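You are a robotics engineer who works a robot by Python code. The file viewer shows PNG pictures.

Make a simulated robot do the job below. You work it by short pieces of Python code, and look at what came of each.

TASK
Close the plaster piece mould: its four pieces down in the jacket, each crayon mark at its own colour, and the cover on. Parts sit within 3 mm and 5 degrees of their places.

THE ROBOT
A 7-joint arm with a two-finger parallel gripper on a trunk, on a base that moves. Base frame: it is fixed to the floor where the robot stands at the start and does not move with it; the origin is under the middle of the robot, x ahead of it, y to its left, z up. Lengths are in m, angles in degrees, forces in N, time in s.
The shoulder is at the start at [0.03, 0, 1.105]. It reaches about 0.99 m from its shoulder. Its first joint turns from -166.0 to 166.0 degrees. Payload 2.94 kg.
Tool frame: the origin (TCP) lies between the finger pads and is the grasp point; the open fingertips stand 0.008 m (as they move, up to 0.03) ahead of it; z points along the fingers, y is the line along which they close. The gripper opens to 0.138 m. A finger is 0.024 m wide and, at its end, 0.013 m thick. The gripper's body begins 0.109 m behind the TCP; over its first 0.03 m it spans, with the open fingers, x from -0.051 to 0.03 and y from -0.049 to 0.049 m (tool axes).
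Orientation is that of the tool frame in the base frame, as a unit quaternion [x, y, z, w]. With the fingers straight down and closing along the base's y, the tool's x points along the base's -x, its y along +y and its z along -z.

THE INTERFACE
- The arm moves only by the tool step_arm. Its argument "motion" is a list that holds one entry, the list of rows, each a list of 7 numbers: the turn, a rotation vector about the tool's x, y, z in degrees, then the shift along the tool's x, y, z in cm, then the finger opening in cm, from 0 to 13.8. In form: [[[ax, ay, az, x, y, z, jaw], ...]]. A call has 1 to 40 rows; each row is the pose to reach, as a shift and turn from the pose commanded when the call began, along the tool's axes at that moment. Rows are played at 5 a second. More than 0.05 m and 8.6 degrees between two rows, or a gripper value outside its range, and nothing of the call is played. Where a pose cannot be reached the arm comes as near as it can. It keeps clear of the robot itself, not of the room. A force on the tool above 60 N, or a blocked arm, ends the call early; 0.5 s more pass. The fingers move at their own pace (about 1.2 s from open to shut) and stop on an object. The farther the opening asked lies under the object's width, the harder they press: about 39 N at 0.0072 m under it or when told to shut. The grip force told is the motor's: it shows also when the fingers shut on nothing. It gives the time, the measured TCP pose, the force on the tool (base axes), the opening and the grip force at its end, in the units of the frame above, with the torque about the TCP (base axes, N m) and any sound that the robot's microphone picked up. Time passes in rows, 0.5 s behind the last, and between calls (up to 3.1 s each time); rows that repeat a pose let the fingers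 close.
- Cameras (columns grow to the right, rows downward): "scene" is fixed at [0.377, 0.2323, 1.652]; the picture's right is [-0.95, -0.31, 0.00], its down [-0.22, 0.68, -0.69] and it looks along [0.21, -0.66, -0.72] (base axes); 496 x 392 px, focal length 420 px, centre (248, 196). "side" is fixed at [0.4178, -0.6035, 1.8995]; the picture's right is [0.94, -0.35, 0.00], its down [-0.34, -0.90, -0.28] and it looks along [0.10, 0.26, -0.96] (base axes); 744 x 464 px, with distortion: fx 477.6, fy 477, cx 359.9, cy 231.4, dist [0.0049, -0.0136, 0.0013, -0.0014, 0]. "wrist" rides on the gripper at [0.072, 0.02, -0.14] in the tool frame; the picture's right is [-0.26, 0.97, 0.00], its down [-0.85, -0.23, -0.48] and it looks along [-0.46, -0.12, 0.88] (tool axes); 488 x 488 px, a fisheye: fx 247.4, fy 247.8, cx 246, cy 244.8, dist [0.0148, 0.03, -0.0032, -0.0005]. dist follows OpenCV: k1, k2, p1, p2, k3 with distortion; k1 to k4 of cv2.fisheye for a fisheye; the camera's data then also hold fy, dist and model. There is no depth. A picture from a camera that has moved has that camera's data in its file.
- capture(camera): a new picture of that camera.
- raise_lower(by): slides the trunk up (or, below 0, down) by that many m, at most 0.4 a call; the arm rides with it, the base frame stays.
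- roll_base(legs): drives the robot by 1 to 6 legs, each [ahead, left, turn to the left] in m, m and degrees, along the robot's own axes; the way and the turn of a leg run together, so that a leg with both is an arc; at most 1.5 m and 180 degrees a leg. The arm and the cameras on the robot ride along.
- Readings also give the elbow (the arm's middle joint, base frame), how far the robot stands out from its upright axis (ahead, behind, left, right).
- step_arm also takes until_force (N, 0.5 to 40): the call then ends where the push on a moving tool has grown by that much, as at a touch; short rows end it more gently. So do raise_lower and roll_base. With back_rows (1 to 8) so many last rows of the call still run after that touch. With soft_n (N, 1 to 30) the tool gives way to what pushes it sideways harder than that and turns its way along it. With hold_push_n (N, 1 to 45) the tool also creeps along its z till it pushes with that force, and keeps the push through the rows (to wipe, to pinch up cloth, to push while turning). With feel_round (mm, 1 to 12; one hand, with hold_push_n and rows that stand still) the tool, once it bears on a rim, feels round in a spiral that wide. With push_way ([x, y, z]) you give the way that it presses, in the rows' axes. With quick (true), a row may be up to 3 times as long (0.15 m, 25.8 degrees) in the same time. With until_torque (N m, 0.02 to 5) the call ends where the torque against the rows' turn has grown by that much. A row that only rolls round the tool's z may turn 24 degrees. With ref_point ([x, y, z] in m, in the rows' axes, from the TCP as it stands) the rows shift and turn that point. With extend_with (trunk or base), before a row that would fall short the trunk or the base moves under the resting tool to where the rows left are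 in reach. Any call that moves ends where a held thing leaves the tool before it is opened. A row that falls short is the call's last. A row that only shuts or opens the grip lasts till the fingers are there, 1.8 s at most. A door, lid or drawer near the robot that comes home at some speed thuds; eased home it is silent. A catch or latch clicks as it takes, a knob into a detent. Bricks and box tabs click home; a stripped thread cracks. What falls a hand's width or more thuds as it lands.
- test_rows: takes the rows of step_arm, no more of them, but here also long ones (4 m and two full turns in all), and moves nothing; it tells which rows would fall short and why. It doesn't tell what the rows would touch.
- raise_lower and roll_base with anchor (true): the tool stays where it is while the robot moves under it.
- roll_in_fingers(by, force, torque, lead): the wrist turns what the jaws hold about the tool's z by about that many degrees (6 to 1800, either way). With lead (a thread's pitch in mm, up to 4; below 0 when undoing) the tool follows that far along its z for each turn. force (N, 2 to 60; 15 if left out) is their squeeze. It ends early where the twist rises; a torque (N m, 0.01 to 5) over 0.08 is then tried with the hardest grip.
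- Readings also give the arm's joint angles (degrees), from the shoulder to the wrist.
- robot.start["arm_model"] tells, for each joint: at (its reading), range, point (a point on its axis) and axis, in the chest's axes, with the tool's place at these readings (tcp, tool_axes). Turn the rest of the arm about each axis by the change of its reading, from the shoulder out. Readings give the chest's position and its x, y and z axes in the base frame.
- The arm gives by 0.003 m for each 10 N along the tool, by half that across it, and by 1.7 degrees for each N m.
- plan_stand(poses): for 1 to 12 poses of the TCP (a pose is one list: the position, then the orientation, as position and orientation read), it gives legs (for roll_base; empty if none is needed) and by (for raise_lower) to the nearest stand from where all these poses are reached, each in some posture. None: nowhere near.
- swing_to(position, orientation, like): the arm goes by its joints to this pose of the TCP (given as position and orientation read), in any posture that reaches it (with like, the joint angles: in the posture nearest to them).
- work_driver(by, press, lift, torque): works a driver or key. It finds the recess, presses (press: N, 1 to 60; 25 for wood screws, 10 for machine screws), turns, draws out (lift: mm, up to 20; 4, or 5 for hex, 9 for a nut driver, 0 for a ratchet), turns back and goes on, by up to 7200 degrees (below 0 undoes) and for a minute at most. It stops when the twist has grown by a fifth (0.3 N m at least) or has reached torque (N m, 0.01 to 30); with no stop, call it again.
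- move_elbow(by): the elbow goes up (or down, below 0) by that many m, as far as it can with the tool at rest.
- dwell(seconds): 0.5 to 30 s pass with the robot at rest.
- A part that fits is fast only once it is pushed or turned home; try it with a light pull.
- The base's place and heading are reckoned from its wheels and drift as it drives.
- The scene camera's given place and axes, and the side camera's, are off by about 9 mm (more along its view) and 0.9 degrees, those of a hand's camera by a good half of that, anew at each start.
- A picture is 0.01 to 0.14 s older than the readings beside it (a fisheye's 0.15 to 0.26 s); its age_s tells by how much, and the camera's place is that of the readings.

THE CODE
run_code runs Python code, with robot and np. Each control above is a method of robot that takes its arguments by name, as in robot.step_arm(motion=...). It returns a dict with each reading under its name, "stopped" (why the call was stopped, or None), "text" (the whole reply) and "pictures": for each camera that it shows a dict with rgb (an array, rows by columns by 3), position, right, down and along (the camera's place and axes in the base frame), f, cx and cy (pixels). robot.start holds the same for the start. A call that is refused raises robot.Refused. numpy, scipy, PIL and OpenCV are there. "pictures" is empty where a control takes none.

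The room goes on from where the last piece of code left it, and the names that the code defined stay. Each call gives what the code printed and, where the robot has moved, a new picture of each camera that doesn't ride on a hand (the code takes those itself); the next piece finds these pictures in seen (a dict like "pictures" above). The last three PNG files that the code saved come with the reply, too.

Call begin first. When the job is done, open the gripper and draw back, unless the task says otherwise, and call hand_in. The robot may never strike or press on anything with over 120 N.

Request:
begin()

```text
The code runs in /workdir/runs/start0.
time: 0.0
position: [0.1992, -0.291, 1.1314]
orientation: [0.001, 1.0, 0.0, 0.0]
ft_force: [0.4, 0.6, 0.9]
wrist_torque: [0.03, 0.02, 0.04]
grip_width: 0.1382
gripper_force: 0.1
joint angles: [-3.5, -13.0, -54.5, 112.7, -10.9, 75.2, -47.6]
elbow: [-0.0299, -0.0296, 1.4614]
trunk travel left (down, up): [-0.325, 0.129]
robot x, y, heading: [0.0021, 0.0038, 0.1]
stands out: [0.283, 0.283, 0.283, 0.385]
chest position: [-0.0008, -0.0004, 1.1055]
chest axes: [[1.0, 0.0, 0.0], [0.0, 1.0, 0.0], [0.0, 0.0, 1.0]]
at 0 s; pictures: scene, side
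```

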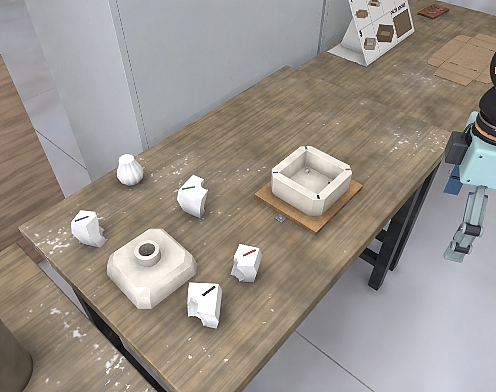

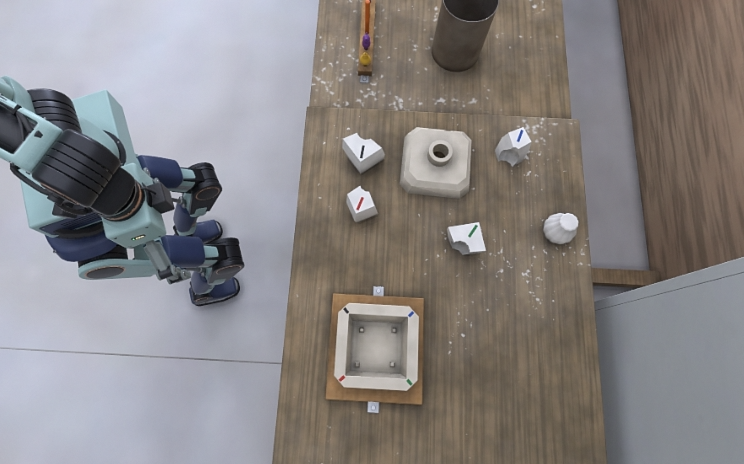

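```python
import cv2, json
from PIL import Image
s=robot.start
for k,v in s.items():
    if k!='pictures': print(k, v)
for c,p in s['pictures'].items():
    print(c,{k:v for k,v in p.items() if k!='rgb'})
def save(name,img,crop=None,sc=1):
    if crop is not None:
        x0,y0,x1,y1=crop; img=img[y0:y1,x0:x1]
    if sc!=1: img=cv2.resize(np.ascontiguousarray(img),None,fx=sc,fy=sc,interpolation=cv2.INTER_CUBIC)
    Image.fromarray(img).save(name)
save('a.png',s['pictures']['side']['rgb'],(300,100,600,430),3)
save('b.png',s['pictures']['scene']['rgb'],(50,120,380,350),4)
w=robot.capture(camera='wrist')
print(w.keys())
p=w['pictures']['wrist']
print({k:v for k,v in p.items() if k!='rgb'})
save('c.png',p['rgb'],None,2)
```

```text
stopped None
text time: 0.0
position: [0.1992, -0.291, 1.1314]
orientation: [0.001, 1.0, 0.0, 0.0]
ft_force: [0.4, 0.6, 0.9]
wrist_torque: [0.03, 0.02, 0.04]
grip_width: 0.1382
gripper_force: 0.1
joint angles: [-3.5, -13.0, -54.5, 112.7, -10.9, 75.2, -47.6]
elbow: [-0.0299, -0.0296, 1.4614]
trunk travel left (down, up): [-0.325, 0.129]
robot x, y, heading: [0.0021, 0.0038, 0.1]
stands out: [0.283, 0.283, 0.283, 0.385]
chest position: [-0.0008, -0.0004, 1.1055]
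chest axes: [[1.0, 0.0, 0.0], [0.0, 1.0, 0.0], [0.0, 0.0, 1.0]]
time 0.0
position [0.1992, -0.291, 1.1314]
orientation [0.001, 1.0, 0.0, 0.0]
ft_force [0.4, 0.6, 0.9]
wrist_torque [0.03, 0.02, 0.04]
grip_width 0.1382
gripper_force 0.1
joint angles [-3.5, -13.0, -54.5, 112.7, -10.9, 75.2, -47.6]
elbow [-0.0299, -0.0296, 1.4614]
trunk travel left (down, up) [-0.325, 0.129]
robot x, y, heading [0.0021, 0.0038, 0.1]
stands out [0.283, 0.283, 0.283, 0.385]
chest position [-0.0008, -0.0004, 1.1055]
chest axes [[1.0, 0.0, 0.0], [0.0, 1.0, 0.0], [0.0, 0.0, 1.0]]
arm_model {'at': [-3.46, -12.99, -54.54, 112.66, -10.91, 75.24, -47.57], 'range': [[-164.0, 164.0], [-84.0, 118.0], [-147.0, 147.0], [2.0, 147.0], [-164.0, 164.0], [-115.0, 115.0], [-172.0, 172.0]], 'point': [[0.03, 0.0, -0.14], [0.03, 0.0, 0.0], [0.0058, -0.0015, 0.1052], [-0.0298, -0.0315, 0.3552], [0.0443, -0.1221, 0.3591], [0.1996, -0.292, 0.2984], [0.1996, -0.2919, 0.2284]], 'axis': [[0.0, 0.0, -1.0], [-0.0604, 0.9982, 0.0], [-0.2244, -0.0136, 0.9744], [0.7572, 0.627, 0.1831], [0.6526, -0.7135, -0.2551], [0.7379, 0.6749, 0.0001], [-0.0002, 0.0003, -1.0]], 'slides': [False, False, False, False, False, False, False], 'tcp': [0.1996, -0.2919, 0.0264], 'tool_axes': [[-1.0, -0.0003, 0.0002], [-0.0003, 1.0, 0.0003], [-0.0002, 0.0003, -1.0]]}
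scene {'position': array([0.377 , 0.2323, 1.652 ]), 'right': array([-0.9521, -0.3056,  0.    ]), 'down': array([-0.2198,  0.6846, -0.695 ]), 'along': array([ 0.2124, -0.6617, -0.719 ]), 'f': 419.7, 'cx': 248.0, 'cy': 196.0, 'age_s': 0.101}
wrist {'position': array([ 0.1269, -0.2714,  1.2703]), 'right': array([0.2618, 0.9652, 0.0013]), 'down': array([ 0.8482, -0.2307,  0.4767]), 'along': array([ 0.4604, -0.1238, -0.879 ]), 'f': 247.4, 'cx': 246.0, 'cy': 244.8, 'fy': 247.8, 'dist': array([ 0.0148,  0.03  , -0.0032, -0.0005]), 'model': 'fisheye', 'age_s': 0.193}
side {'position': array([ 0.4178, -0.6035,  1.8995]), 'right': array([ 0.9367, -0.3501,  0.    ]), 'down': array([-0.3363, -0.8997, -0.2783]), 'along': array([ 0.0974,  0.2607, -0.9605]), 'f': 477.6, 'cx': 359.9, 'cy': 231.4, 'fy': 477.0, 'dist': array([ 0.0049, -0.0136,  0.0013, -0.0014,  0.    ]), 'model': 'radial', 'age_s': 0.085}
dict_keys(['stopped', 'text', 'taken', 'pictures'])
{'position': array([ 0.1269, -0.2714,  1.2703]), 'right': array([0.2618, 0.9652, 0.0013]), 'down': array([ 0.8482, -0.2307,  0.4767]), 'along': array([ 0.4604, -0.1238, -0.879 ]), 'f': 247.4, 'cx': 246.0, 'cy': 244.8, 'fy': 247.8, 'dist': array([ 0.0148,  0.03  , -0.0032, -0.0005]), 'model': 'fisheye', 'age_s': 0.193}
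at 0 s; pictures: a.png, b.png, c.png
```

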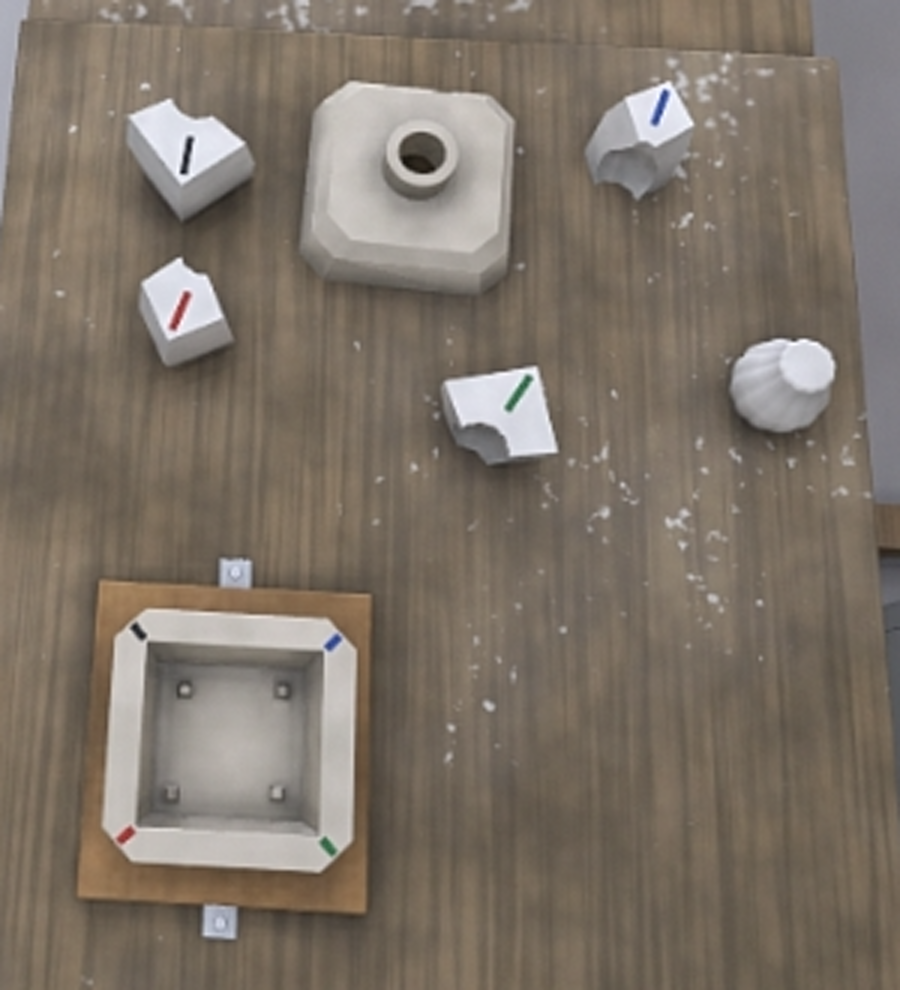

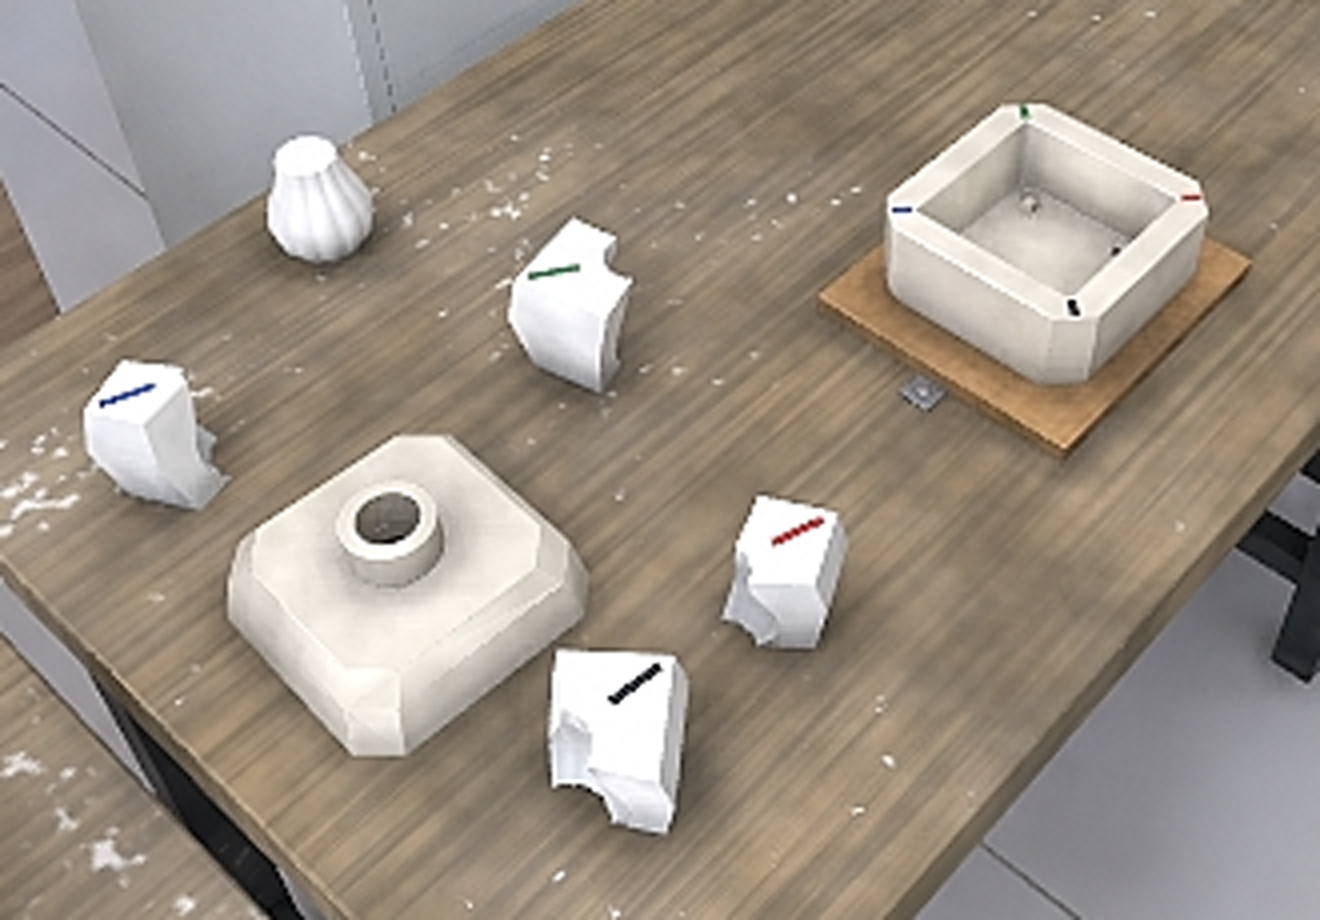

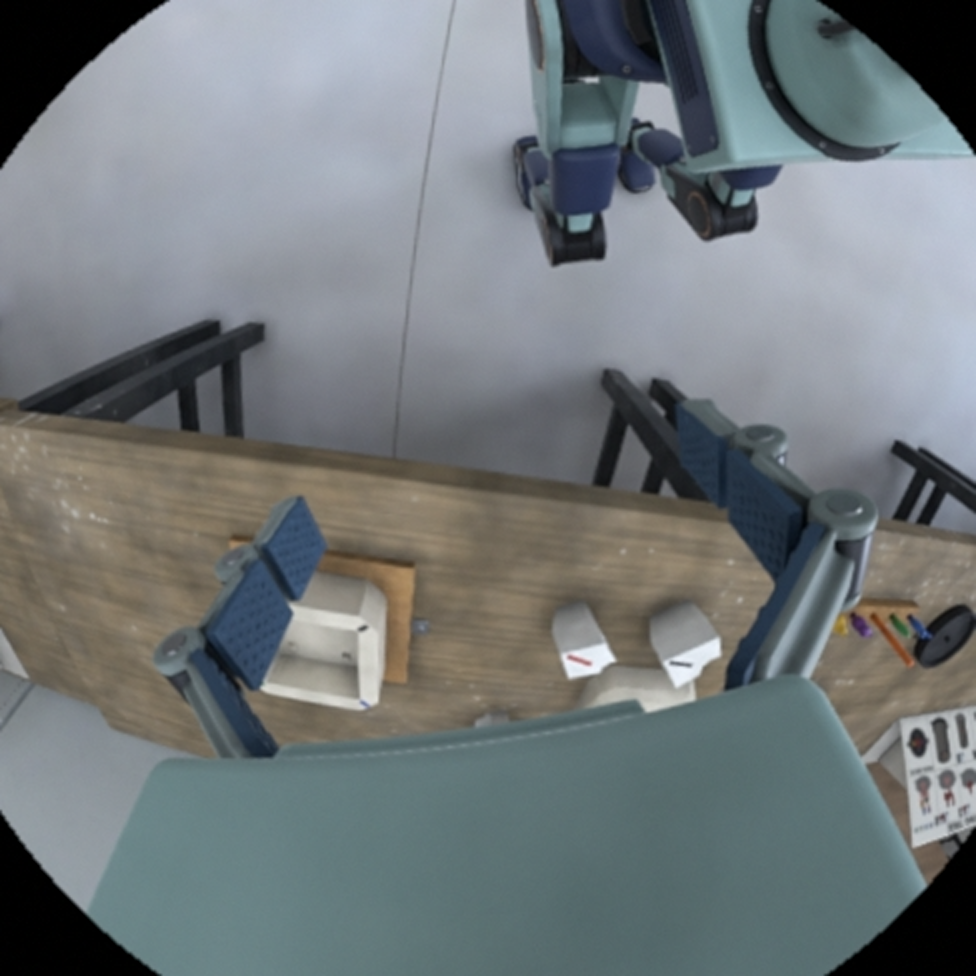

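```python
from scipy.spatial.transform import Rotation as Rot
from scipy.optimize import least_squares
np.set_printoptions(precision=4,suppress=True,linewidth=150)
def camR(c):
    R=np.stack([c['right'],c['down'],c['along']],1).astype(float)
    u,_,vt=np.linalg.svd(R); return u@vt
def proj(c,P):
    P=np.atleast_2d(np.asarray(P,float)); X=(P-c['position'])@camR(c)
    fx=c['f']; fy=c.get('fy',fx); m=c.get('model')
    if m=='fisheye':
        r=np.hypot(X[:,0],X[:,1]); th=np.arctan2(r,X[:,2]); k=c['dist']
        td=th*(1+k[0]*th**2+k[1]*th**4+k[2]*th**6+k[3]*th**8)
        x=X[:,0]/np.maximum(r,1e-12)*td; y=X[:,1]/np.maximum(r,1e-12)*td
    else:
        x=X[:,0]/X[:,2]; y=X[:,1]/X[:,2]
        if m=='radial':
            k1,k2,p1,p2,k3=c['dist']; r2=x*x+y*y; g=1+k1*r2+k2*r2**2+k3*r2**3
            x,y=x*g+2*p1*x*y+p2*(r2+2*x*x), y*g+p1*(r2+2*y*y)+2*p2*x*y
    return np.stack([fx*x+c['cx'],fy*y+c['cy']],1)
def ray(c,uv):
    uv=np.atleast_2d(np.asarray(uv,float)); fx=c['f']; fy=c.get('fy',fx); m=c.get('model')
    x=(uv[:,0]-c['cx'])/fx; y=(uv[:,1]-c['cy'])/fy
    if m=='fisheye':
        td=np.hypot(x,y); th=td.copy(); k=c['dist']
        for i in range(20):
            f=th*(1+k[0]*th**2+k[1]*th**4+k[2]*th**6+k[3]*th**8)-td
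            df=1+3*k[0]*th**2+5*k[1]*th**4+7*k[2]*th**6+9*k[3]*th**8
            th-=f/df
        d=np.stack([np.sin(th)*x/np.maximum(td,1e-12),np.sin(th)*y/np.maximum(td,1e-12),np.cos(th)],1)
    else:
        if m=='radial':
            k1,k2,p1,p2,k3=c['dist']; x0,y0=x.copy(),y.copy()
            for i in range(20):
                r2=x*x+y*y; g=1+k1*r2+k2*r2**2+k3*r2**3
                x,y=(x0-2*p1*x*y-p2*(r2+2*x*x))/g,(y0-p1*(r2+2*y*y)-2*p2*x*y)/g
        d=np.stack([x,y,np.ones_like(x)],1); d/=np.linalg.norm(d,axis=1)[:,None]
    return d@camR(c).T
def onz(c,uv,z):
    d=ray(c,uv); t=(z-c['position'][2])/d[:,2]; return c['position']+d*t[:,None]
def tri(obs):
    A=np.zeros((3,3)); b=np.zeros(3)
    for c,uv in obs:
        d=ray(c,uv)[0]; M=np.eye(3)-np.outer(d,d); A+=M; b+=M@c['position']
    P=np.linalg.solve(A,b)
    return P,[float(np.linalg.norm(proj(c,P)[0]-np.array(uv))) for c,uv in obs]
S0=s['pictures']['side']; C0=s['pictures']['scene']
def a_(x,y): return (300+(x+.5)/3-.5,100+(y+.5)/3-.5)
def b_(x,y): return (50+(x+.5)/4-.5,120+(y+.5)/4-.5)
pts={'jblack':((138,631),(1073,307)),'jblue':((333,642),(902,210)),'jred':((125,836),(1190,198)),'jgreen':((328,847),(1024,111)),
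'black':((187,155),(635,683)),'red':((180,311),(797,532)),'green':((519,393),(553,272)),'blue':((660,107),(127,395)),'cover':((422,152),(388,517)),'vase':((808,365),(305,155)),'clip':((235,573),(922,392)),'board':((100,581),(1063,450))}
for k,(a,b) in pts.items():
    print(k,*tri([(S0,a_(*a)),(C0,b_(*b))]))
```

```text
jblack [ 0.4313 -0.4847  0.9273] [0.11031363380583933, 0.0937134927326868]
jblue [ 0.5518 -0.5375  0.926 ] [0.11391758507986081, 0.09053230209881823]
jred [ 0.3786 -0.6058  0.9252] [0.06993732805412592, 0.053683575928407334]
jgreen [ 0.4991 -0.6583  0.9258] [0.11477577630828521, 0.08269851335551352]
black [ 0.5868 -0.1657  0.9246] [0.16017131570710494, 0.1803347463512655]
red [ 0.5388 -0.2789  0.9231] [0.1301059082518044, 0.13198547457156812]
green [ 0.7425 -0.421   0.9227] [0.08349726746733831, 0.07162144808149161]
blue [ 0.9345 -0.253   0.9239] [0.08336712872802537, 0.08123254224307373]
cover [ 0.7532 -0.223   0.92  ] [0.0579905900529591, 0.0597625750269926]
vase [ 0.9451 -0.4741  0.9207] [0.4670389170895824, 0.37204858138344243]
clip [ 0.5139 -0.4601  0.8477] [0.12640186134593662, 0.1105500403654161]
board [ 0.4187 -0.4324  0.8578] [0.11360343317037615, 0.10319978417703925]
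at 0 s; pictures: none, as the robot has not moved
```

```python
print(onz(S0,[(306,107),(273,463),(579,120),(605,463)],0.845))
ang=np.radians(-23.66); U=np.array([np.cos(ang),np.sin(ang),0]); V=np.array([-np.sin(ang),np.cos(ang),0])
for p in onz(S0,[(306,107),(273,463),(579,120),(605,463)],0.845): print(p@U,p@V)
def Rdown(yaw):
    # yaw 0: fingers down, closing along base y, camera on -x side
    return Rot.from_euler('z',yaw,degrees=True).as_matrix()@np.diag([-1.,1,-1])
def quat(R): return Rot.from_matrix(R).as_quat().tolist()
P={k:tri([(S0,a_(*a)),(C0,b_(*b))])[0] for k,(a,b) in pts.items()}
for k in P: print(k,P[k]@U,P[k]@V)
poses=[]
for k in ['blue','green','black','cover','jred','jblue']:
    for z in (0.9,1.05):
        poses.append([P[k][0],P[k][1],z]+quat(Rdown(-23)))
r=robot.plan_stand(poses=poses); print(r)
```

```text
[[ 0.5123  0.0318  0.845 ]
 [ 0.1914 -0.7108  0.845 ]
 [ 1.1326 -0.2378  0.845 ]
 [ 0.8183 -0.9463  0.845 ]]
0.45645347763726263 0.23470280527432053
0.46058708838245344 -0.5742631648067299
1.1328852311089264 0.2366857948303029
1.1292564309621629 -0.5383893250737224
jblack 0.5895493733065477 -0.2708801789063354
jblue 0.7211139617743649 -0.27087278536986137
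jred 0.5898671232164904 -0.4029199745084217
jgreen 0.7213196847255245 -0.4026928462014049
black 0.6039732296748919 0.08369272197732154
red 0.6054682014520784 -0.03921992901509817
green 0.8490265610136283 -0.08763329918099208
blue 0.9575160907292289 0.14330024734692123
cover 0.7793677741275257 0.09805473169412673
vase 1.055938461523004 -0.05498051891153408
clip 0.6553290487270506 -0.2152100025268724
board 0.5570359095708981 -0.2280644195818815
{'stopped': None, 'text': 'legs: None\nby: None', 'legs': None, 'by': None, 'pictures': {}}
at 0 s; pictures: scene, side
```

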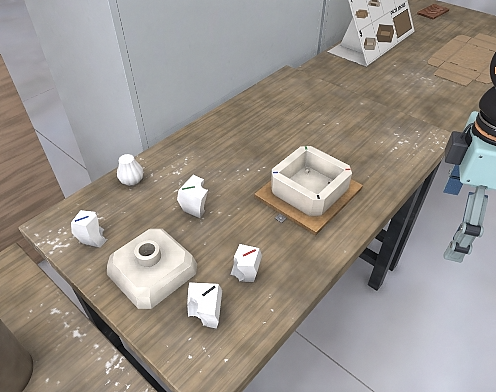

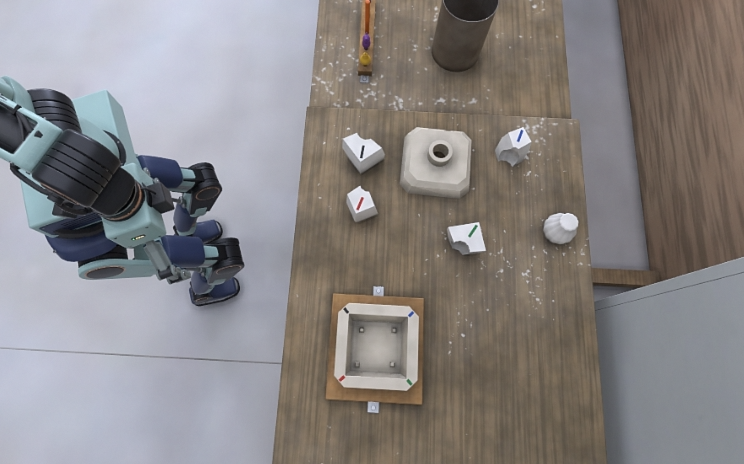

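```python
W0=w['pictures']['wrist']
def uv(p): return np.array([p@U,p@V,p[2]])
print('knee R',*tri([(S0,(240,256)),(W0,(578/2,258/2))]))
print('knee L',*tri([(S0,(217,184)),(W0,(730/2,232/2))]))
for n,q in dict(legR1=(213,323),legR2=(257,326),legL1=(610,372),legL2=(660,382),legL3=(900,445)).items():
    print(n,uv(onz(W0,(q[0]/2,q[1]/2),0.0)[0]))
print(uv(onz(C0,(376,287),0)[0]),uv(onz(C0,(392,272),0)[0]))
save('a.png',S0['rgb'],(0,50,330,330),3)
save('b.png',C0['rgb'],(250,100,496,392),3)
for k in ['blue','green','cover']:
    for z in (0.9,):
        print(k,robot.plan_stand(poses=[[P[k][0],P[k][1],z]+quat(Rdown(-23))])['text'])
```

```text
knee R [ 0.1852 -0.1418  0.4209] [1.2135712700028138, 1.153429061716597]
knee L [0.1868 0.1112 0.4576] [3.3287870100152497, 3.1274887539219534]
legR1 [ 0.499  -0.9412  0.    ]
legR2 [ 0.5006 -0.8007  0.    ]
legL1 [0.5068 0.1649 0.    ]
legL2 [0.5075 0.3115 0.    ]
legL3 [0.5213 1.292  0.    ]
[ 0.4958 -0.7869  0.    ] [ 0.4804 -0.9078  0.    ]
blue legs: [[0.45, -0.375, 0.0], [0.0, 0.0, 30.0]]
by: -0.3
green legs: [[0.225, -0.15, 0.0]]
by: 0.0
cover legs: [[0.225, -0.15, 0.0]]
by: 0.0
at 0 s; pictures: scene, side, a.png, b.png
```

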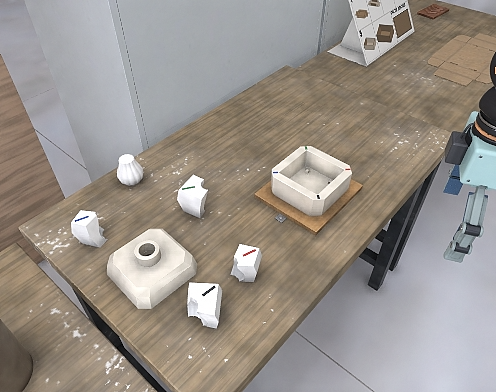

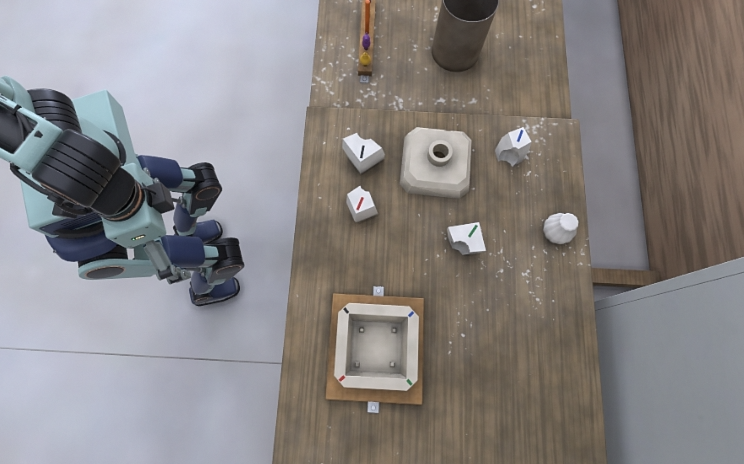

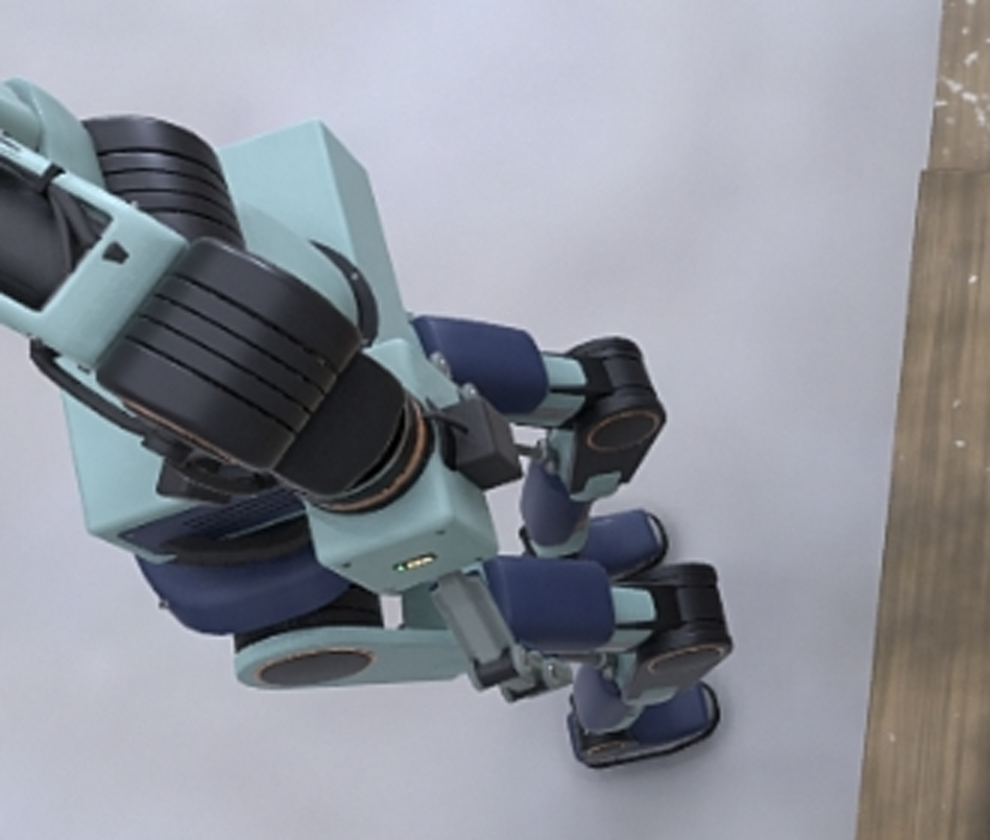

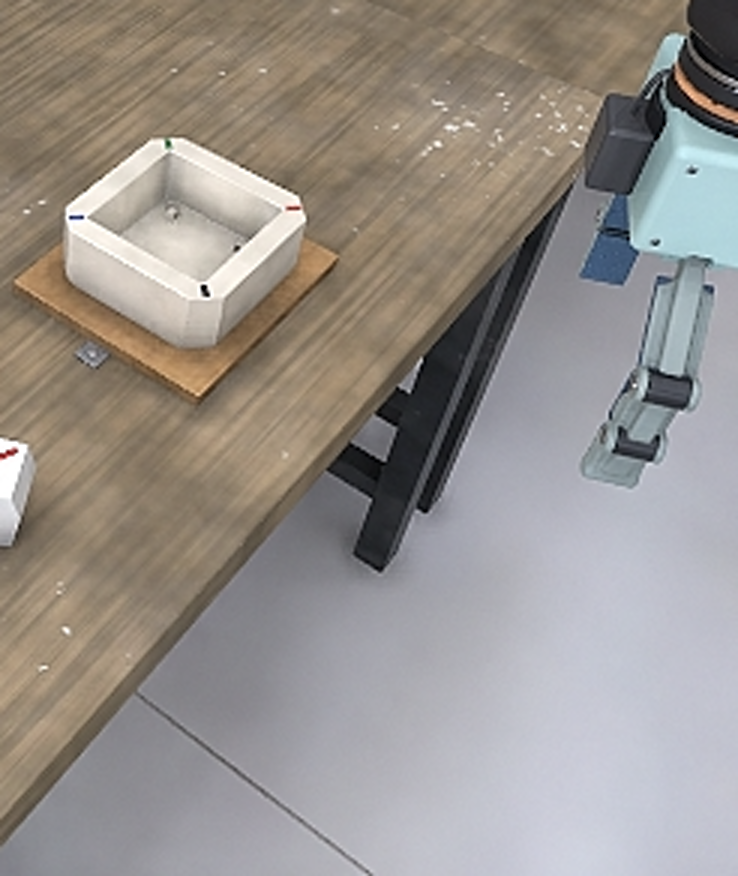

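```python
r=robot.roll_base(legs=[[0,0,-23.7],[0.15,-0.08,0]])
print(r['text'])
last=r
```

```text
time: 2.9
position: [0.1682, -0.4809, 1.1305]
orientation: [0.21, 0.978, 0.0, 0.0]
ft_force: [1.1, 0.3, 0.0]
wrist_torque: [0.01, -0.01, -0.02]
grip_width: 0.1382
gripper_force: 0.1
joint angles: [-3.5, -13.0, -54.5, 112.7, -10.9, 75.2, -47.6]
elbow: [0.0648, -0.1494, 1.4625]
trunk travel left (down, up): [-0.325, 0.129]
robot x, y, heading: [0.1052, -0.1309, -24.2]
stands out: [0.283, 0.283, 0.283, 0.385]
chest position: [0.105, -0.1321, 1.106]
chest axes: [[0.9121, -0.4099, -0.0002], [0.4099, 0.9121, 0.0001], [0.0001, -0.0001, 1.0]]
at 3 s; pictures: scene, side
```

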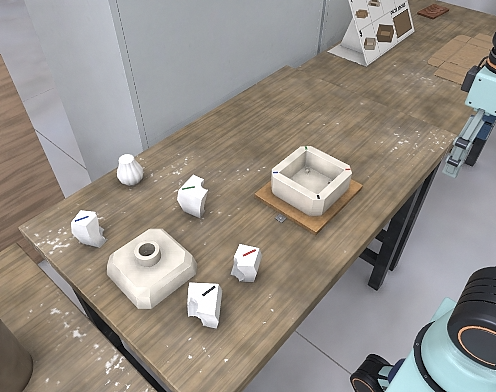

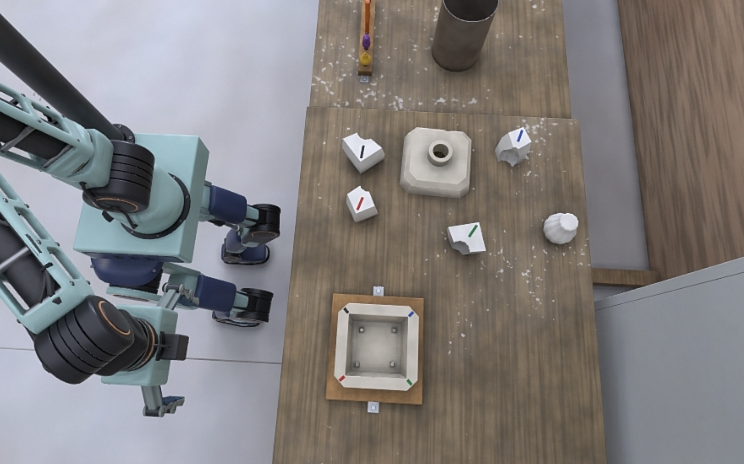

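```python
import pickle
TR=np.stack([U,V,[0,0,1.]],1)   # table -> base
def B(p): return TR@np.asarray(p,float)
def T(p): return np.asarray(p,float)@TR
def RT(yaw=0,tilt=0,roll=0):
    # in table frame; yaw about z; tilt>0: fingers point away from camera side (about tool y); roll about the tool x
    return Rdown(yaw)@Rot.from_euler('y',-tilt,degrees=True).as_matrix()@Rot.from_euler('x',roll,degrees=True).as_matrix()
print(RT(0,20)[:,2])
st={'r':last,'jaw':13.8,'cmd':None}
def pose(r=None):
    r=r or st['r']; return T(r['position']), TR.T@Rot.from_quat(r['orientation']).as_matrix()
def rows_to(way,p0,R0,step=0.035,rstep=7):
    rows=[]; pa,Ra=p0,R0
    for (p,R,j) in way:
        p=np.asarray(p,float); rv=Rot.from_matrix(Ra.T@R).as_rotvec()
        n=max(1,int(np.ceil(np.linalg.norm(p-pa)/step)),int(np.ceil(np.degrees(np.linalg.norm(rv))/rstep)))
        for i in range(1,n+1):
            pi=pa+(p-pa)*i/n; Ri=Ra@Rot.from_rotvec(rv*i/n).as_matrix()
            rows.append(list(map(float,np.r_[Rot.from_matrix(R0.T@Ri).as_rotvec(degrees=True),R0.T@(pi-p0)*100,j])))
        pa,Ra=p,R
    return rows
def brief(r):
    p,R=pose(r); yaw=np.degrees(np.arctan2(-R[0,1],R[1,1]))
    print('p',p,'yaw %.1f'%yaw,'z',R[:,2].round(3),'F',T(r['ft_force']).round(1),'M',T(r['wrist_torque']).round(2),'w',r['grip_width'],'gf',r['gripper_force'],'stop',r['stopped'],'J',r['joint angles'], {k:r[k] for k in r if 'sound' in k or 'heard' in k})
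def move(p=None,R=None,jaw=None,step=0.035,rstep=7,hold=0,usecmd=True,quiet=False,**kw):
    p0,R0=st['cmd'] if (usecmd and st['cmd'] is not None) else pose()
    if p is None: p=p0
    if R is None: R=R0
    if jaw is None: jaw=st['jaw']
    rows=rows_to([(p,R,jaw)],p0,R0,step,rstep)
    rows+= [rows[-1]]*hold
    assert len(rows)<=40,len(rows)
    r=robot.step_arm(motion=[rows],**kw)
    st['r']=r; st['jaw']=jaw
    pm,Rm=pose()
    ok=(r['stopped'] is None) and np.linalg.norm(pm-p)<0.008
    st['cmd']=(np.array(p,float),R) if ok else None
    if not quiet: brief(r)
    if not ok: print('   !! ',r['text'].split('\n')[0:2], 'err',pm-p)
    return r
def test(p,R):
    p0,R0=pose()
    rows=[list(map(float,np.r_[Rot.from_matrix(R0.T@R).as_rotvec(degrees=True),R0.T@(np.array(p)-p0)*100,st['jaw']]))]
    return robot.test_rows(motion=[rows])['text']
def tcam(c):
    c=dict(c)
    for k in ('position','right','down','along'): c[k]=T(c[k])
    return c
shots={}
def shot(name,sc=2,crop=None,fn=None):
    c=tcam(robot.capture(camera='wrist')['pictures']['wrist']); c['tool']=pose(); c['w']=st['r']['grip_width']
    shots[name]=c
    if fn: save(fn,c['rgb'],crop,sc)
    return c
print(test([0.62,-0.337,1.03],RT(0)))
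r=move([0.62,-0.337,1.03],RT(0))
print(r['text'],r.keys())
shot('j1',fn='a.png')
```

```text
[ 0.342   0.     -0.9397]
every row is in reach
p [ 0.6192 -0.338   1.0309] yaw 0.0 z [-0.001 -0.004 -1.   ] F [-0.3 -0.3 -0.3] M [0.02 0.01 0.  ] w 0.1382 gf 0.2 stop None J [-2.5, 30.2, -45.0, 91.0, 22.3, 68.2, -47.5] {}
time: 5.9
position: [0.4315, -0.5581, 1.0309]
orientation: [0.205, 0.979, -0.002, -0.001]
ft_force: [-0.4, -0.2, -0.3]
wrist_torque: [0.02, 0.0, 0.0]
grip_width: 0.1382
gripper_force: 0.2
joint angles: [-2.5, 30.2, -45.0, 91.0, 22.3, 68.2, -47.5]
elbow: [0.3101, -0.2441, 1.4038]
joints allow a turn about the tool's z of: [250.0, -140.0]
trunk travel left (down, up): [-0.325, 0.129]
robot x, y, heading: [0.1048, -0.1311, -23.8]
stands out: [0.523, 0.283, 0.283, 0.347]
chest position: [0.1053, -0.1325, 1.1055]
chest axes: [[0.9121, -0.4099, 0.0001], [0.4099, 0.9121, 0.0], [-0.0001, 0.0, 1.0]] dict_keys(['stopped', 'text', 'time', 'position', 'orientation', 'ft_force', 'wrist_torque', 'grip_width', 'gripper_force', 'joint angles', 'elbow', "joints allow a turn about the tool's z of", 'trunk travel left (down, up)', 'robot x, y, heading', 'stands out', 'chest position', 'chest axes', 'pictures'])
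at 6 s; pictures: scene, side, a.png
```

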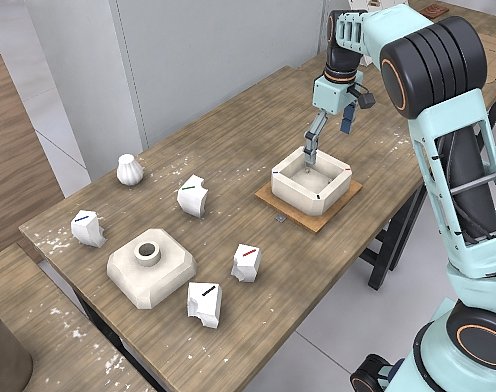

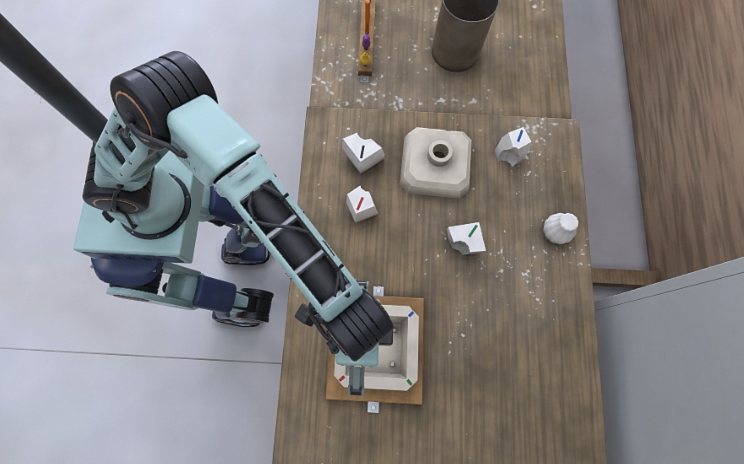

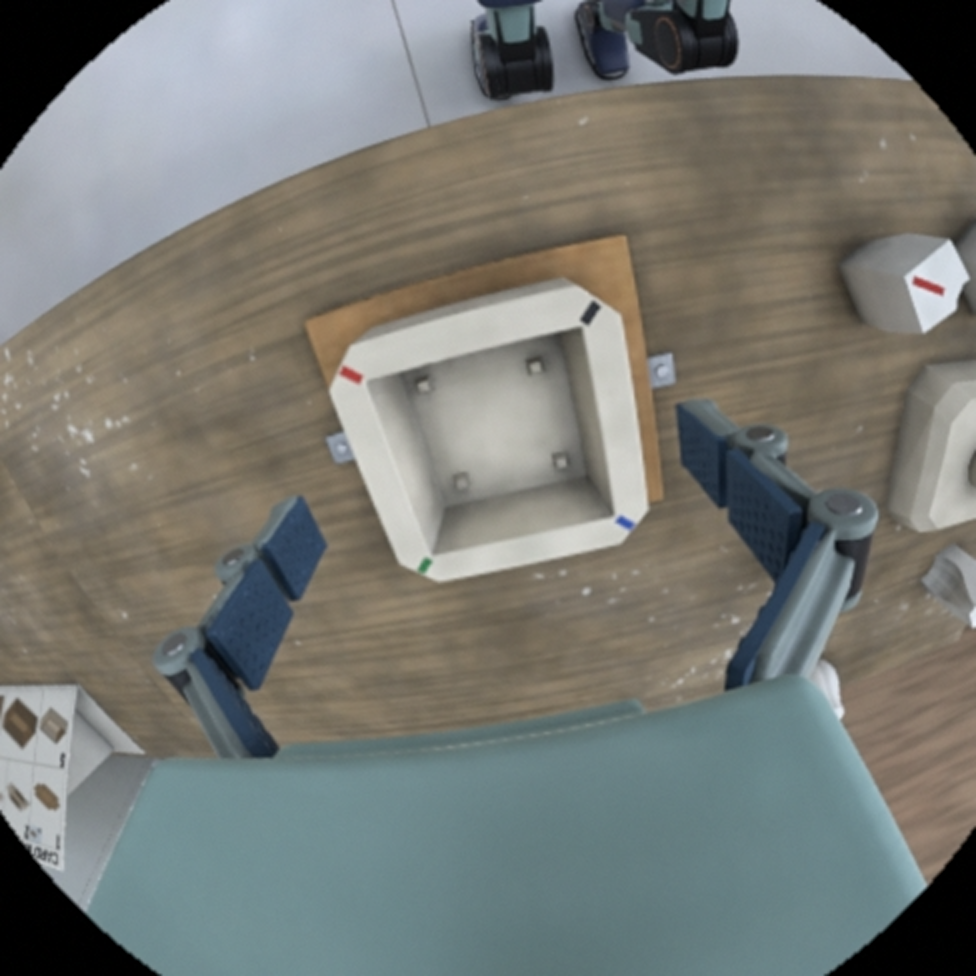

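```python
JC=np.array([0.655,-0.337,0.926])
def around(c,yaw,z,off=0.0,tilt=0):
    d=np.array([np.cos(np.radians(yaw)),np.sin(np.radians(yaw)),0])
    p=np.array([c[0],c[1],z])+d*off
    return p,RT(yaw,tilt)
ims=[]
for i,(yaw,z,off,tilt) in enumerate([(0,0.97,0.02,0),(45,0.97,0.02,0),(90,0.97,0.02,0),(0,1.0,0.07,-0),(-45,0.97,0.02,0),(-90,0.97,0.02,0),(-135,0.97,0.02,0),(-180,0.97,0.02,0)]):
    p,R=around(JC,yaw,z,off,tilt)
    move(p,R,hold=1)
    ims.append(shot('j%d'%(i+2))['rgb'])
def mont(ims,nc):
    ims=list(ims)
    while len(ims)%nc: ims.append(np.zeros_like(ims[0]))
    return np.vstack([np.hstack(ims[i:i+nc]) for i in range(0,len(ims),nc)])
save('a.png',mont(ims,4))
```

```text
p [ 0.6731 -0.3383  0.9719] yaw -0.1 z [-0.004 -0.003 -1.   ] F [-0.2 -0.6  0.2] M [0.01 0.04 0.04] w 0.1382 gf 0.0 stop None J [0.4, 41.0, -41.2, 83.7, 28.0, 66.0, -46.5] {}
p [ 0.6663 -0.3225  0.9717] yaw 45.2 z [-0.004  0.002 -1.   ] F [ 0.5 -0.6 -0.4] M [ 0.02 -0.05  0.02] w 0.1382 gf 0.0 stop None J [4.6, 36.5, -31.3, 86.8, 20.3, 62.7, -86.1] {}
p [ 0.654  -0.3165  0.972 ] yaw 90.2 z [-0.003  0.002 -1.   ] F [ 0.6 -0.2 -0.9] M [-0.02  0.04  0.02] w 0.1382 gf 0.0 stop None J [10.2, 32.4, -22.0, 90.6, 13.4, 59.6, -126.6] {}
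p [ 0.7224 -0.336   1.0006] yaw 0.1 z [-0.005 -0.003 -1.   ] F [ 0.4  0.1 -0.4] M [-0.03  0.01 -0.01] w 0.1382 gf 0.0 stop None J [2.8, 46.2, -40.2, 68.7, 28.6, 75.0, -42.0] {}
p [ 0.667 -0.351  0.972] yaw -44.9 z [ 0.  0. -1.] F [-0.2 -0.5  0.4] M [-0.03 -0.    0.02] w 0.1382 gf 0.0 stop None J [-2.5, 44.3, -49.6, 83.6, 35.0, 68.3, -7.7] {}
p [ 0.6528 -0.3563  0.9707] yaw -90.3 z [-0.001 -0.002 -1.   ] F [ 0.1 -0.1  0.2] M [-0.   -0.02 -0.02] w 0.1382 gf 0.1 stop None J [-6.9, 47.3, -59.1, 86.3, 42.0, 70.4, 31.4] {}
p [ 0.6407 -0.3508  0.9712] yaw -135.1 z [ 0.  0. -1.] F [ 0.2  0.4 -0.1] M [-0.   -0.02  0.  ] w 0.1382 gf 0.1 stop None J [-11.7, 50.8, -67.9, 89.6, 48.7, 73.4, 70.8] {}
p [ 0.6341 -0.3369  0.9695] yaw -179.9 z [-0.004  0.007 -1.   ] F [0.5 0.6 0.8] M [-0.01  0.01 -0.03] w 0.1382 gf 0.0 stop None J [-16.8, 55.8, -76.6, 92.5, 55.6, 77.8, 111.6] {}
at 22 s; pictures: scene, side, a.png
```

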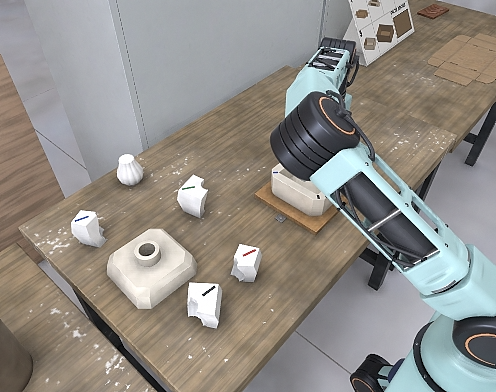

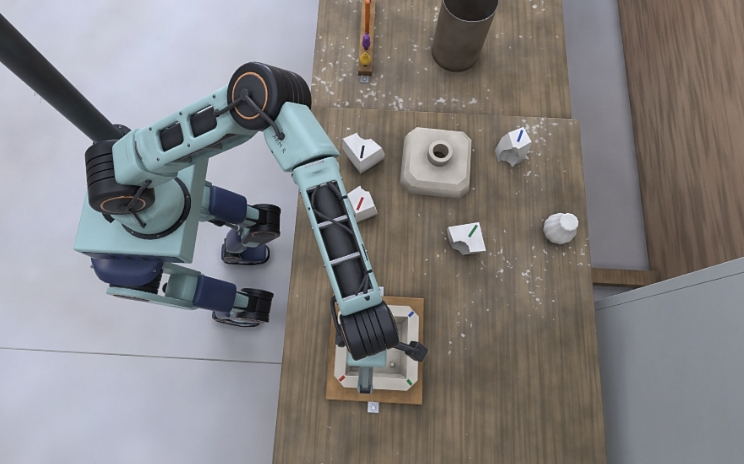

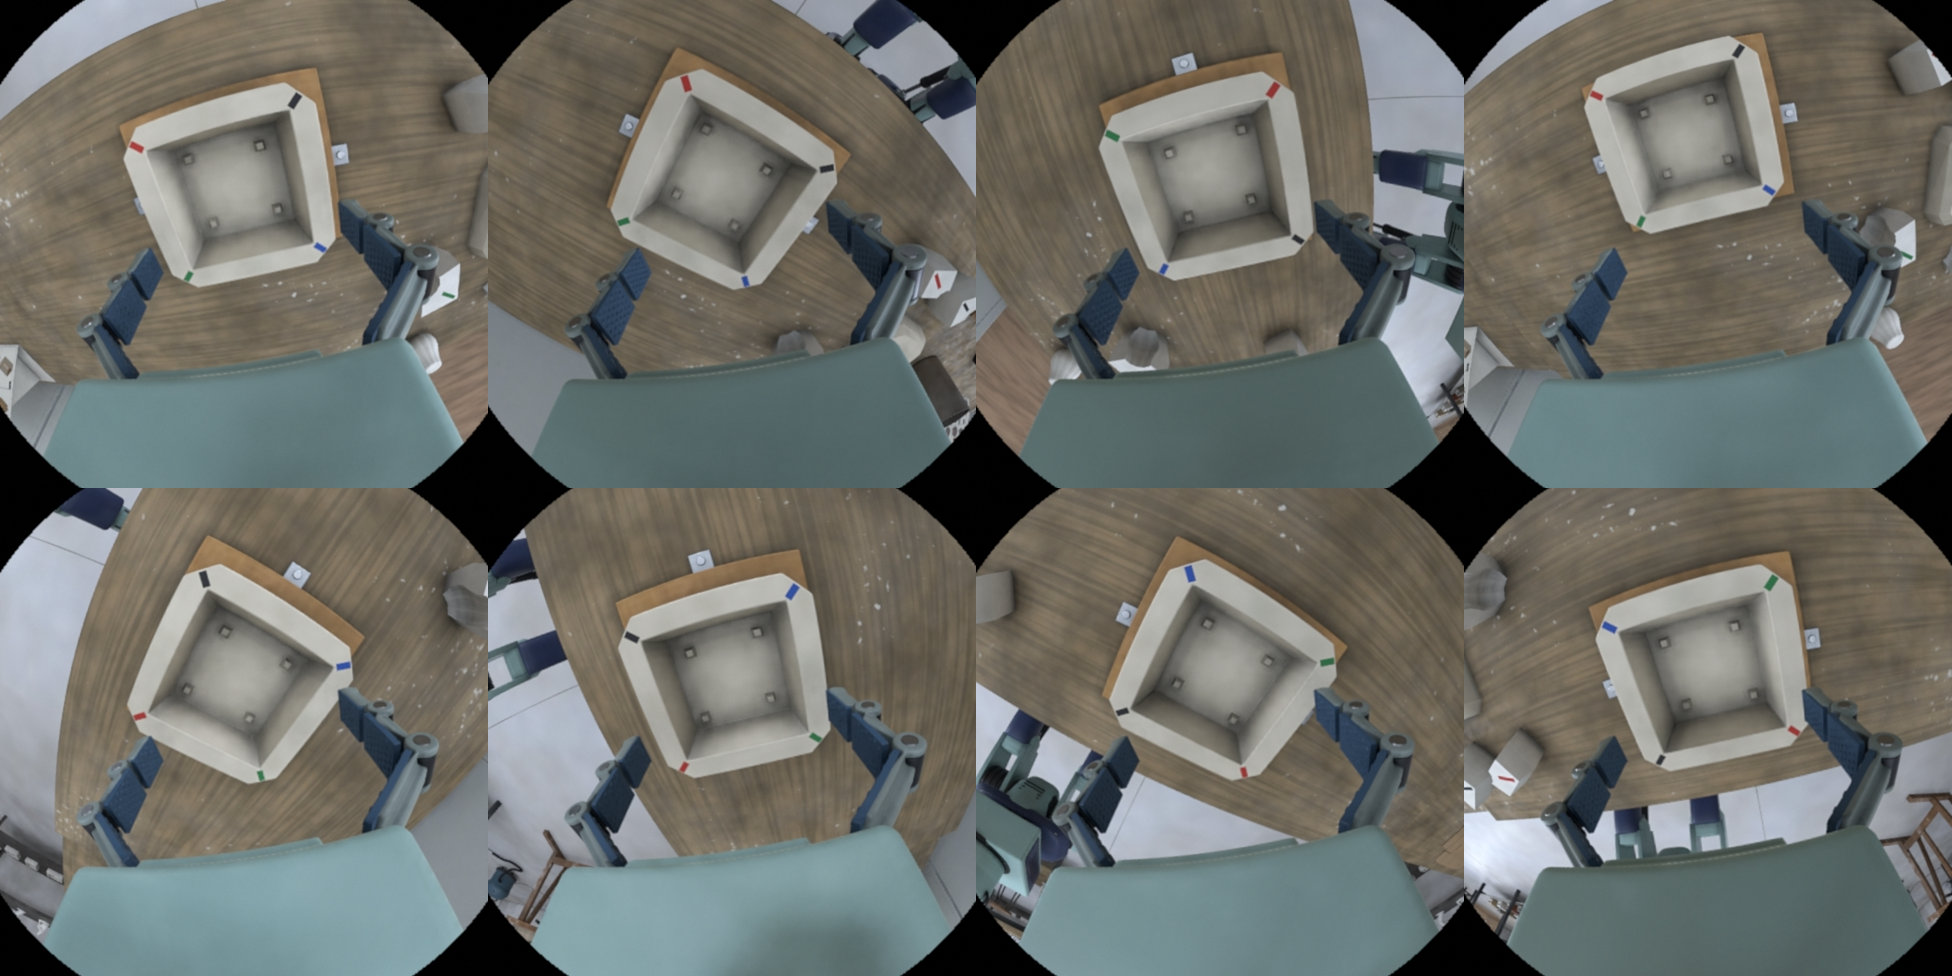

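```python
move([0.655,-0.337,1.02],RT(-90))
ims=[]
for i,(p,R) in enumerate([([0.655,-0.36,1.01],RT(-90,-25)),([0.655,-0.30,1.02],RT(-90,25)),([0.62,-0.33,1.01],RT(0,25)),([0.655,-0.30,1.02],RT(0,0,25)),([0.655,-0.37,1.02],RT(0,0,-25)),([0.66,-0.33,1.02],RT(0,-20,0))]):
    move(p,R,hold=1)
    ims.append(shot('j%d'%(i+10))['rgb'])
move([0.655,-0.337,1.03],RT(0))
save('a.png',mont(ims,3))
def markc(c,P,col,rad=14):
    uv0=proj(c,P)[0]; img=c['rgb'].astype(float)
    x0,y0=int(uv0[0])-rad,int(uv0[1])-rad
    if x0<0 or y0<0 or x0+2*rad>=img.shape[1] or y0+2*rad>=img.shape[0]: return None
    sub=img[y0:y0+2*rad+1,x0:x0+2*rad+1]; r,g,b=sub[...,0],sub[...,1],sub[...,2]
    if col=='red': m=(r-g>45)&(g-b<22)
    elif col=='green': m=(g-r>20)&(g-b>8)
    elif col=='blue': m=(b-r>45)&(b>100)
    else: m=(sub.max(2)<80)&(abs(r-b)<18)
    n,lab,stt,cen=cv2.connectedComponentsWithStats(m.astype(np.uint8))
    if n<2: return None
    k=1+np.argmax(stt[1:,4])
    if stt[k,4]<8: return None
    mm=cv2.dilate((lab==k).astype(np.uint8),np.ones((3,3),np.uint8))>0
    ring=(cv2.dilate(mm.astype(np.uint8),np.ones((3,3),np.uint8))>0)&~mm
    lum=sub@np.array([.3,.59,.11]); bg=np.median(lum[ring]); fg=np.percentile(lum[lab==k],20)
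    wt=np.clip((bg-lum)/(bg-fg),0,1)*mm
    yy,xx=np.mgrid[:sub.shape[0],:sub.shape[1]]
    return np.array([x0+(wt*xx).sum()/wt.sum(),y0+(wt*yy).sum()/wt.sum()])
cols=['black','blue','red','green']
obs=[]
for n,c in shots.items():
    for k,col in enumerate(cols):
        q=markc(c,T(P['j'+col]),col,rad=22)
        if q is not None: obs.append((n,k,q))
        else: print('miss',n,col)
for k,col in enumerate(cols):
    Pk,e=tri([(shots[n],q) for n,kk,q in obs if kk==k]); print(col,Pk,np.round(e,1))
for n,c in shots.items():
    p,R=c['tool']; print(n,R.T@(c['position']-p),Rot.from_matrix(R.T@camR(c)).as_rotvec(degrees=True))
```

```text
p [ 0.6545 -0.3363  1.021 ] yaw -89.8 z [ 0.002 -0.001 -1.   ] F [0.  0.2 0. ] M [-0.01  0.02  0.01] w 0.1382 gf 0.1 stop None J [-10.4, 43.3, -61.9, 84.7, 38.8, 75.2, 34.3] {}
p [ 0.6542 -0.3591  1.0109] yaw -89.8 z [ 0.002  0.425 -0.905] F [-0.3 -0.3  0.1] M [-0.01  0.01 -0.02] w 0.1382 gf 0.1 stop None J [15.3, 52.1, -47.9, 65.1, 49.5, 98.9, 29.8] {}
p [ 0.6534 -0.3004  1.0216] yaw -90.1 z [ 0.001 -0.423 -0.906] F [ 1.2 -0.2  0.7] M [-0.05 -0.01  0.  ] w 0.1382 gf 0.1 stop None J [-38.6, 47.2, -76.3, 99.4, 28.5, 55.6, 49.0] {}
p [ 0.6194 -0.3297  1.0115] yaw 0.2 z [ 0.425  0.    -0.905] F [ 0.  -0.1  0.2] M [0.02 0.01 0.01] w 0.1382 gf 0.0 stop None J [5.9, 15.3, -35.7, 115.5, 41.3, 39.1, -69.6] {}
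p [ 0.6528 -0.2998  1.0209] yaw 0.3 z [ 0.002 -0.424 -0.905] F [0.1 0.1 0.5] M [ 0.01 -0.03  0.  ] w 0.1382 gf 0.1 stop None J [-28.5, 32.8, -54.7, 99.4, 3.6, 51.1, -22.2] {}
p [ 0.6541 -0.3693  1.02  ] yaw 0.0 z [ 0.003  0.425 -0.905] F [ 0.2  0.8 -0.4] M [ 0.01  0.01 -0.01] w 0.1382 gf 0.0 stop None J [24.7, 47.8, -30.0, 62.1, 37.6, 95.4, -53.6] {}
p [ 0.6593 -0.3294  1.0206] yaw -0.0 z [-0.343  0.003 -0.939] F [ 0.1 -0.9 -0.8] M [-0.03  0.01 -0.02] w 0.1382 gf 0.0 stop None J [3.5, 50.2, -40.7, 60.7, 18.2, 94.5, -38.7] {}
p [ 0.6534 -0.336   1.031 ] yaw 0.0 z [ 0.001 -0.004 -1.   ] F [-0.6  0.4  0.2] M [ 0.   -0.03 -0.02] w 0.1382 gf 0.0 stop None J [0.4, 34.0, -40.9, 84.0, 22.6, 70.4, -44.5] {}
black [ 0.5952 -0.2814  0.9156] [ 3.2  5.7  6.7  9.1  4.4  6.2  9.8 10.2  6.3  9.7  8.5  4.7  2.4 11.3 10.7]
blue [ 0.7176 -0.2801  0.9239] [1.7 1.4 0.9 1.1 4.5 1.4 2.1 2.5 3.7 1.4 1.6 2.  1.4 2.5 1.2]
red [ 0.5907 -0.4037  0.9238] [3.6 2.6 3.3 3.9 5.  0.1 1.9 2.2 3.2 1.4 2.4 2.  1.9 3.7 0.7]
green [ 0.7158 -0.4052  0.9242] [3.1 1.3 2.3 2.8 4.7 1.  1.8 2.5 3.9 0.6 1.2 2.2 1.9 3.2 0.6]
j1 [ 0.0728  0.0199 -0.1404] [-19.9103 -25.9522 102.8646]
j2 [ 0.0717  0.0216 -0.1394] [-19.9383 -26.0408 102.7735]
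j3 [ 0.0714  0.0206 -0.1386] [-19.8944 -26.0219 102.8131]
j4 [ 0.0699  0.0205 -0.1383] [-19.7218 -25.9738 102.6553]
j5 [ 0.0719  0.0194 -0.1401] [-19.9378 -26.0181 102.7076]
j6 [ 0.0733  0.0208 -0.1375] [-19.9065 -26.0358 102.805 ]
j7 [ 0.0736  0.0182 -0.1398] [-20.0756 -25.8532 102.7904]
j8 [ 0.072   0.0177 -0.1403] [-19.8182 -25.9402 102.5555]
j9 [ 0.0705  0.0177 -0.1419] [-19.8067 -25.7559 102.7617]
j10 [ 0.0731  0.0191 -0.1394] [-19.9392 -26.1285 102.8086]
j11 [ 0.0734  0.0188 -0.1392] [-19.9847 -26.0657 102.8139]
j12 [ 0.0746  0.0207 -0.1389] [-19.7859 -26.0156 102.7272]
j13 [ 0.072   0.0202 -0.1389] [-19.898  -25.7937 102.8157]
j14 [ 0.0725  0.0206 -0.1393] [-19.6934 -26.1247 102.7367]
j15 [ 0.0741  0.021  -0.1399] [-19.833  -25.9991 102.7241]
at 39 s; pictures: scene, side, a.png
```

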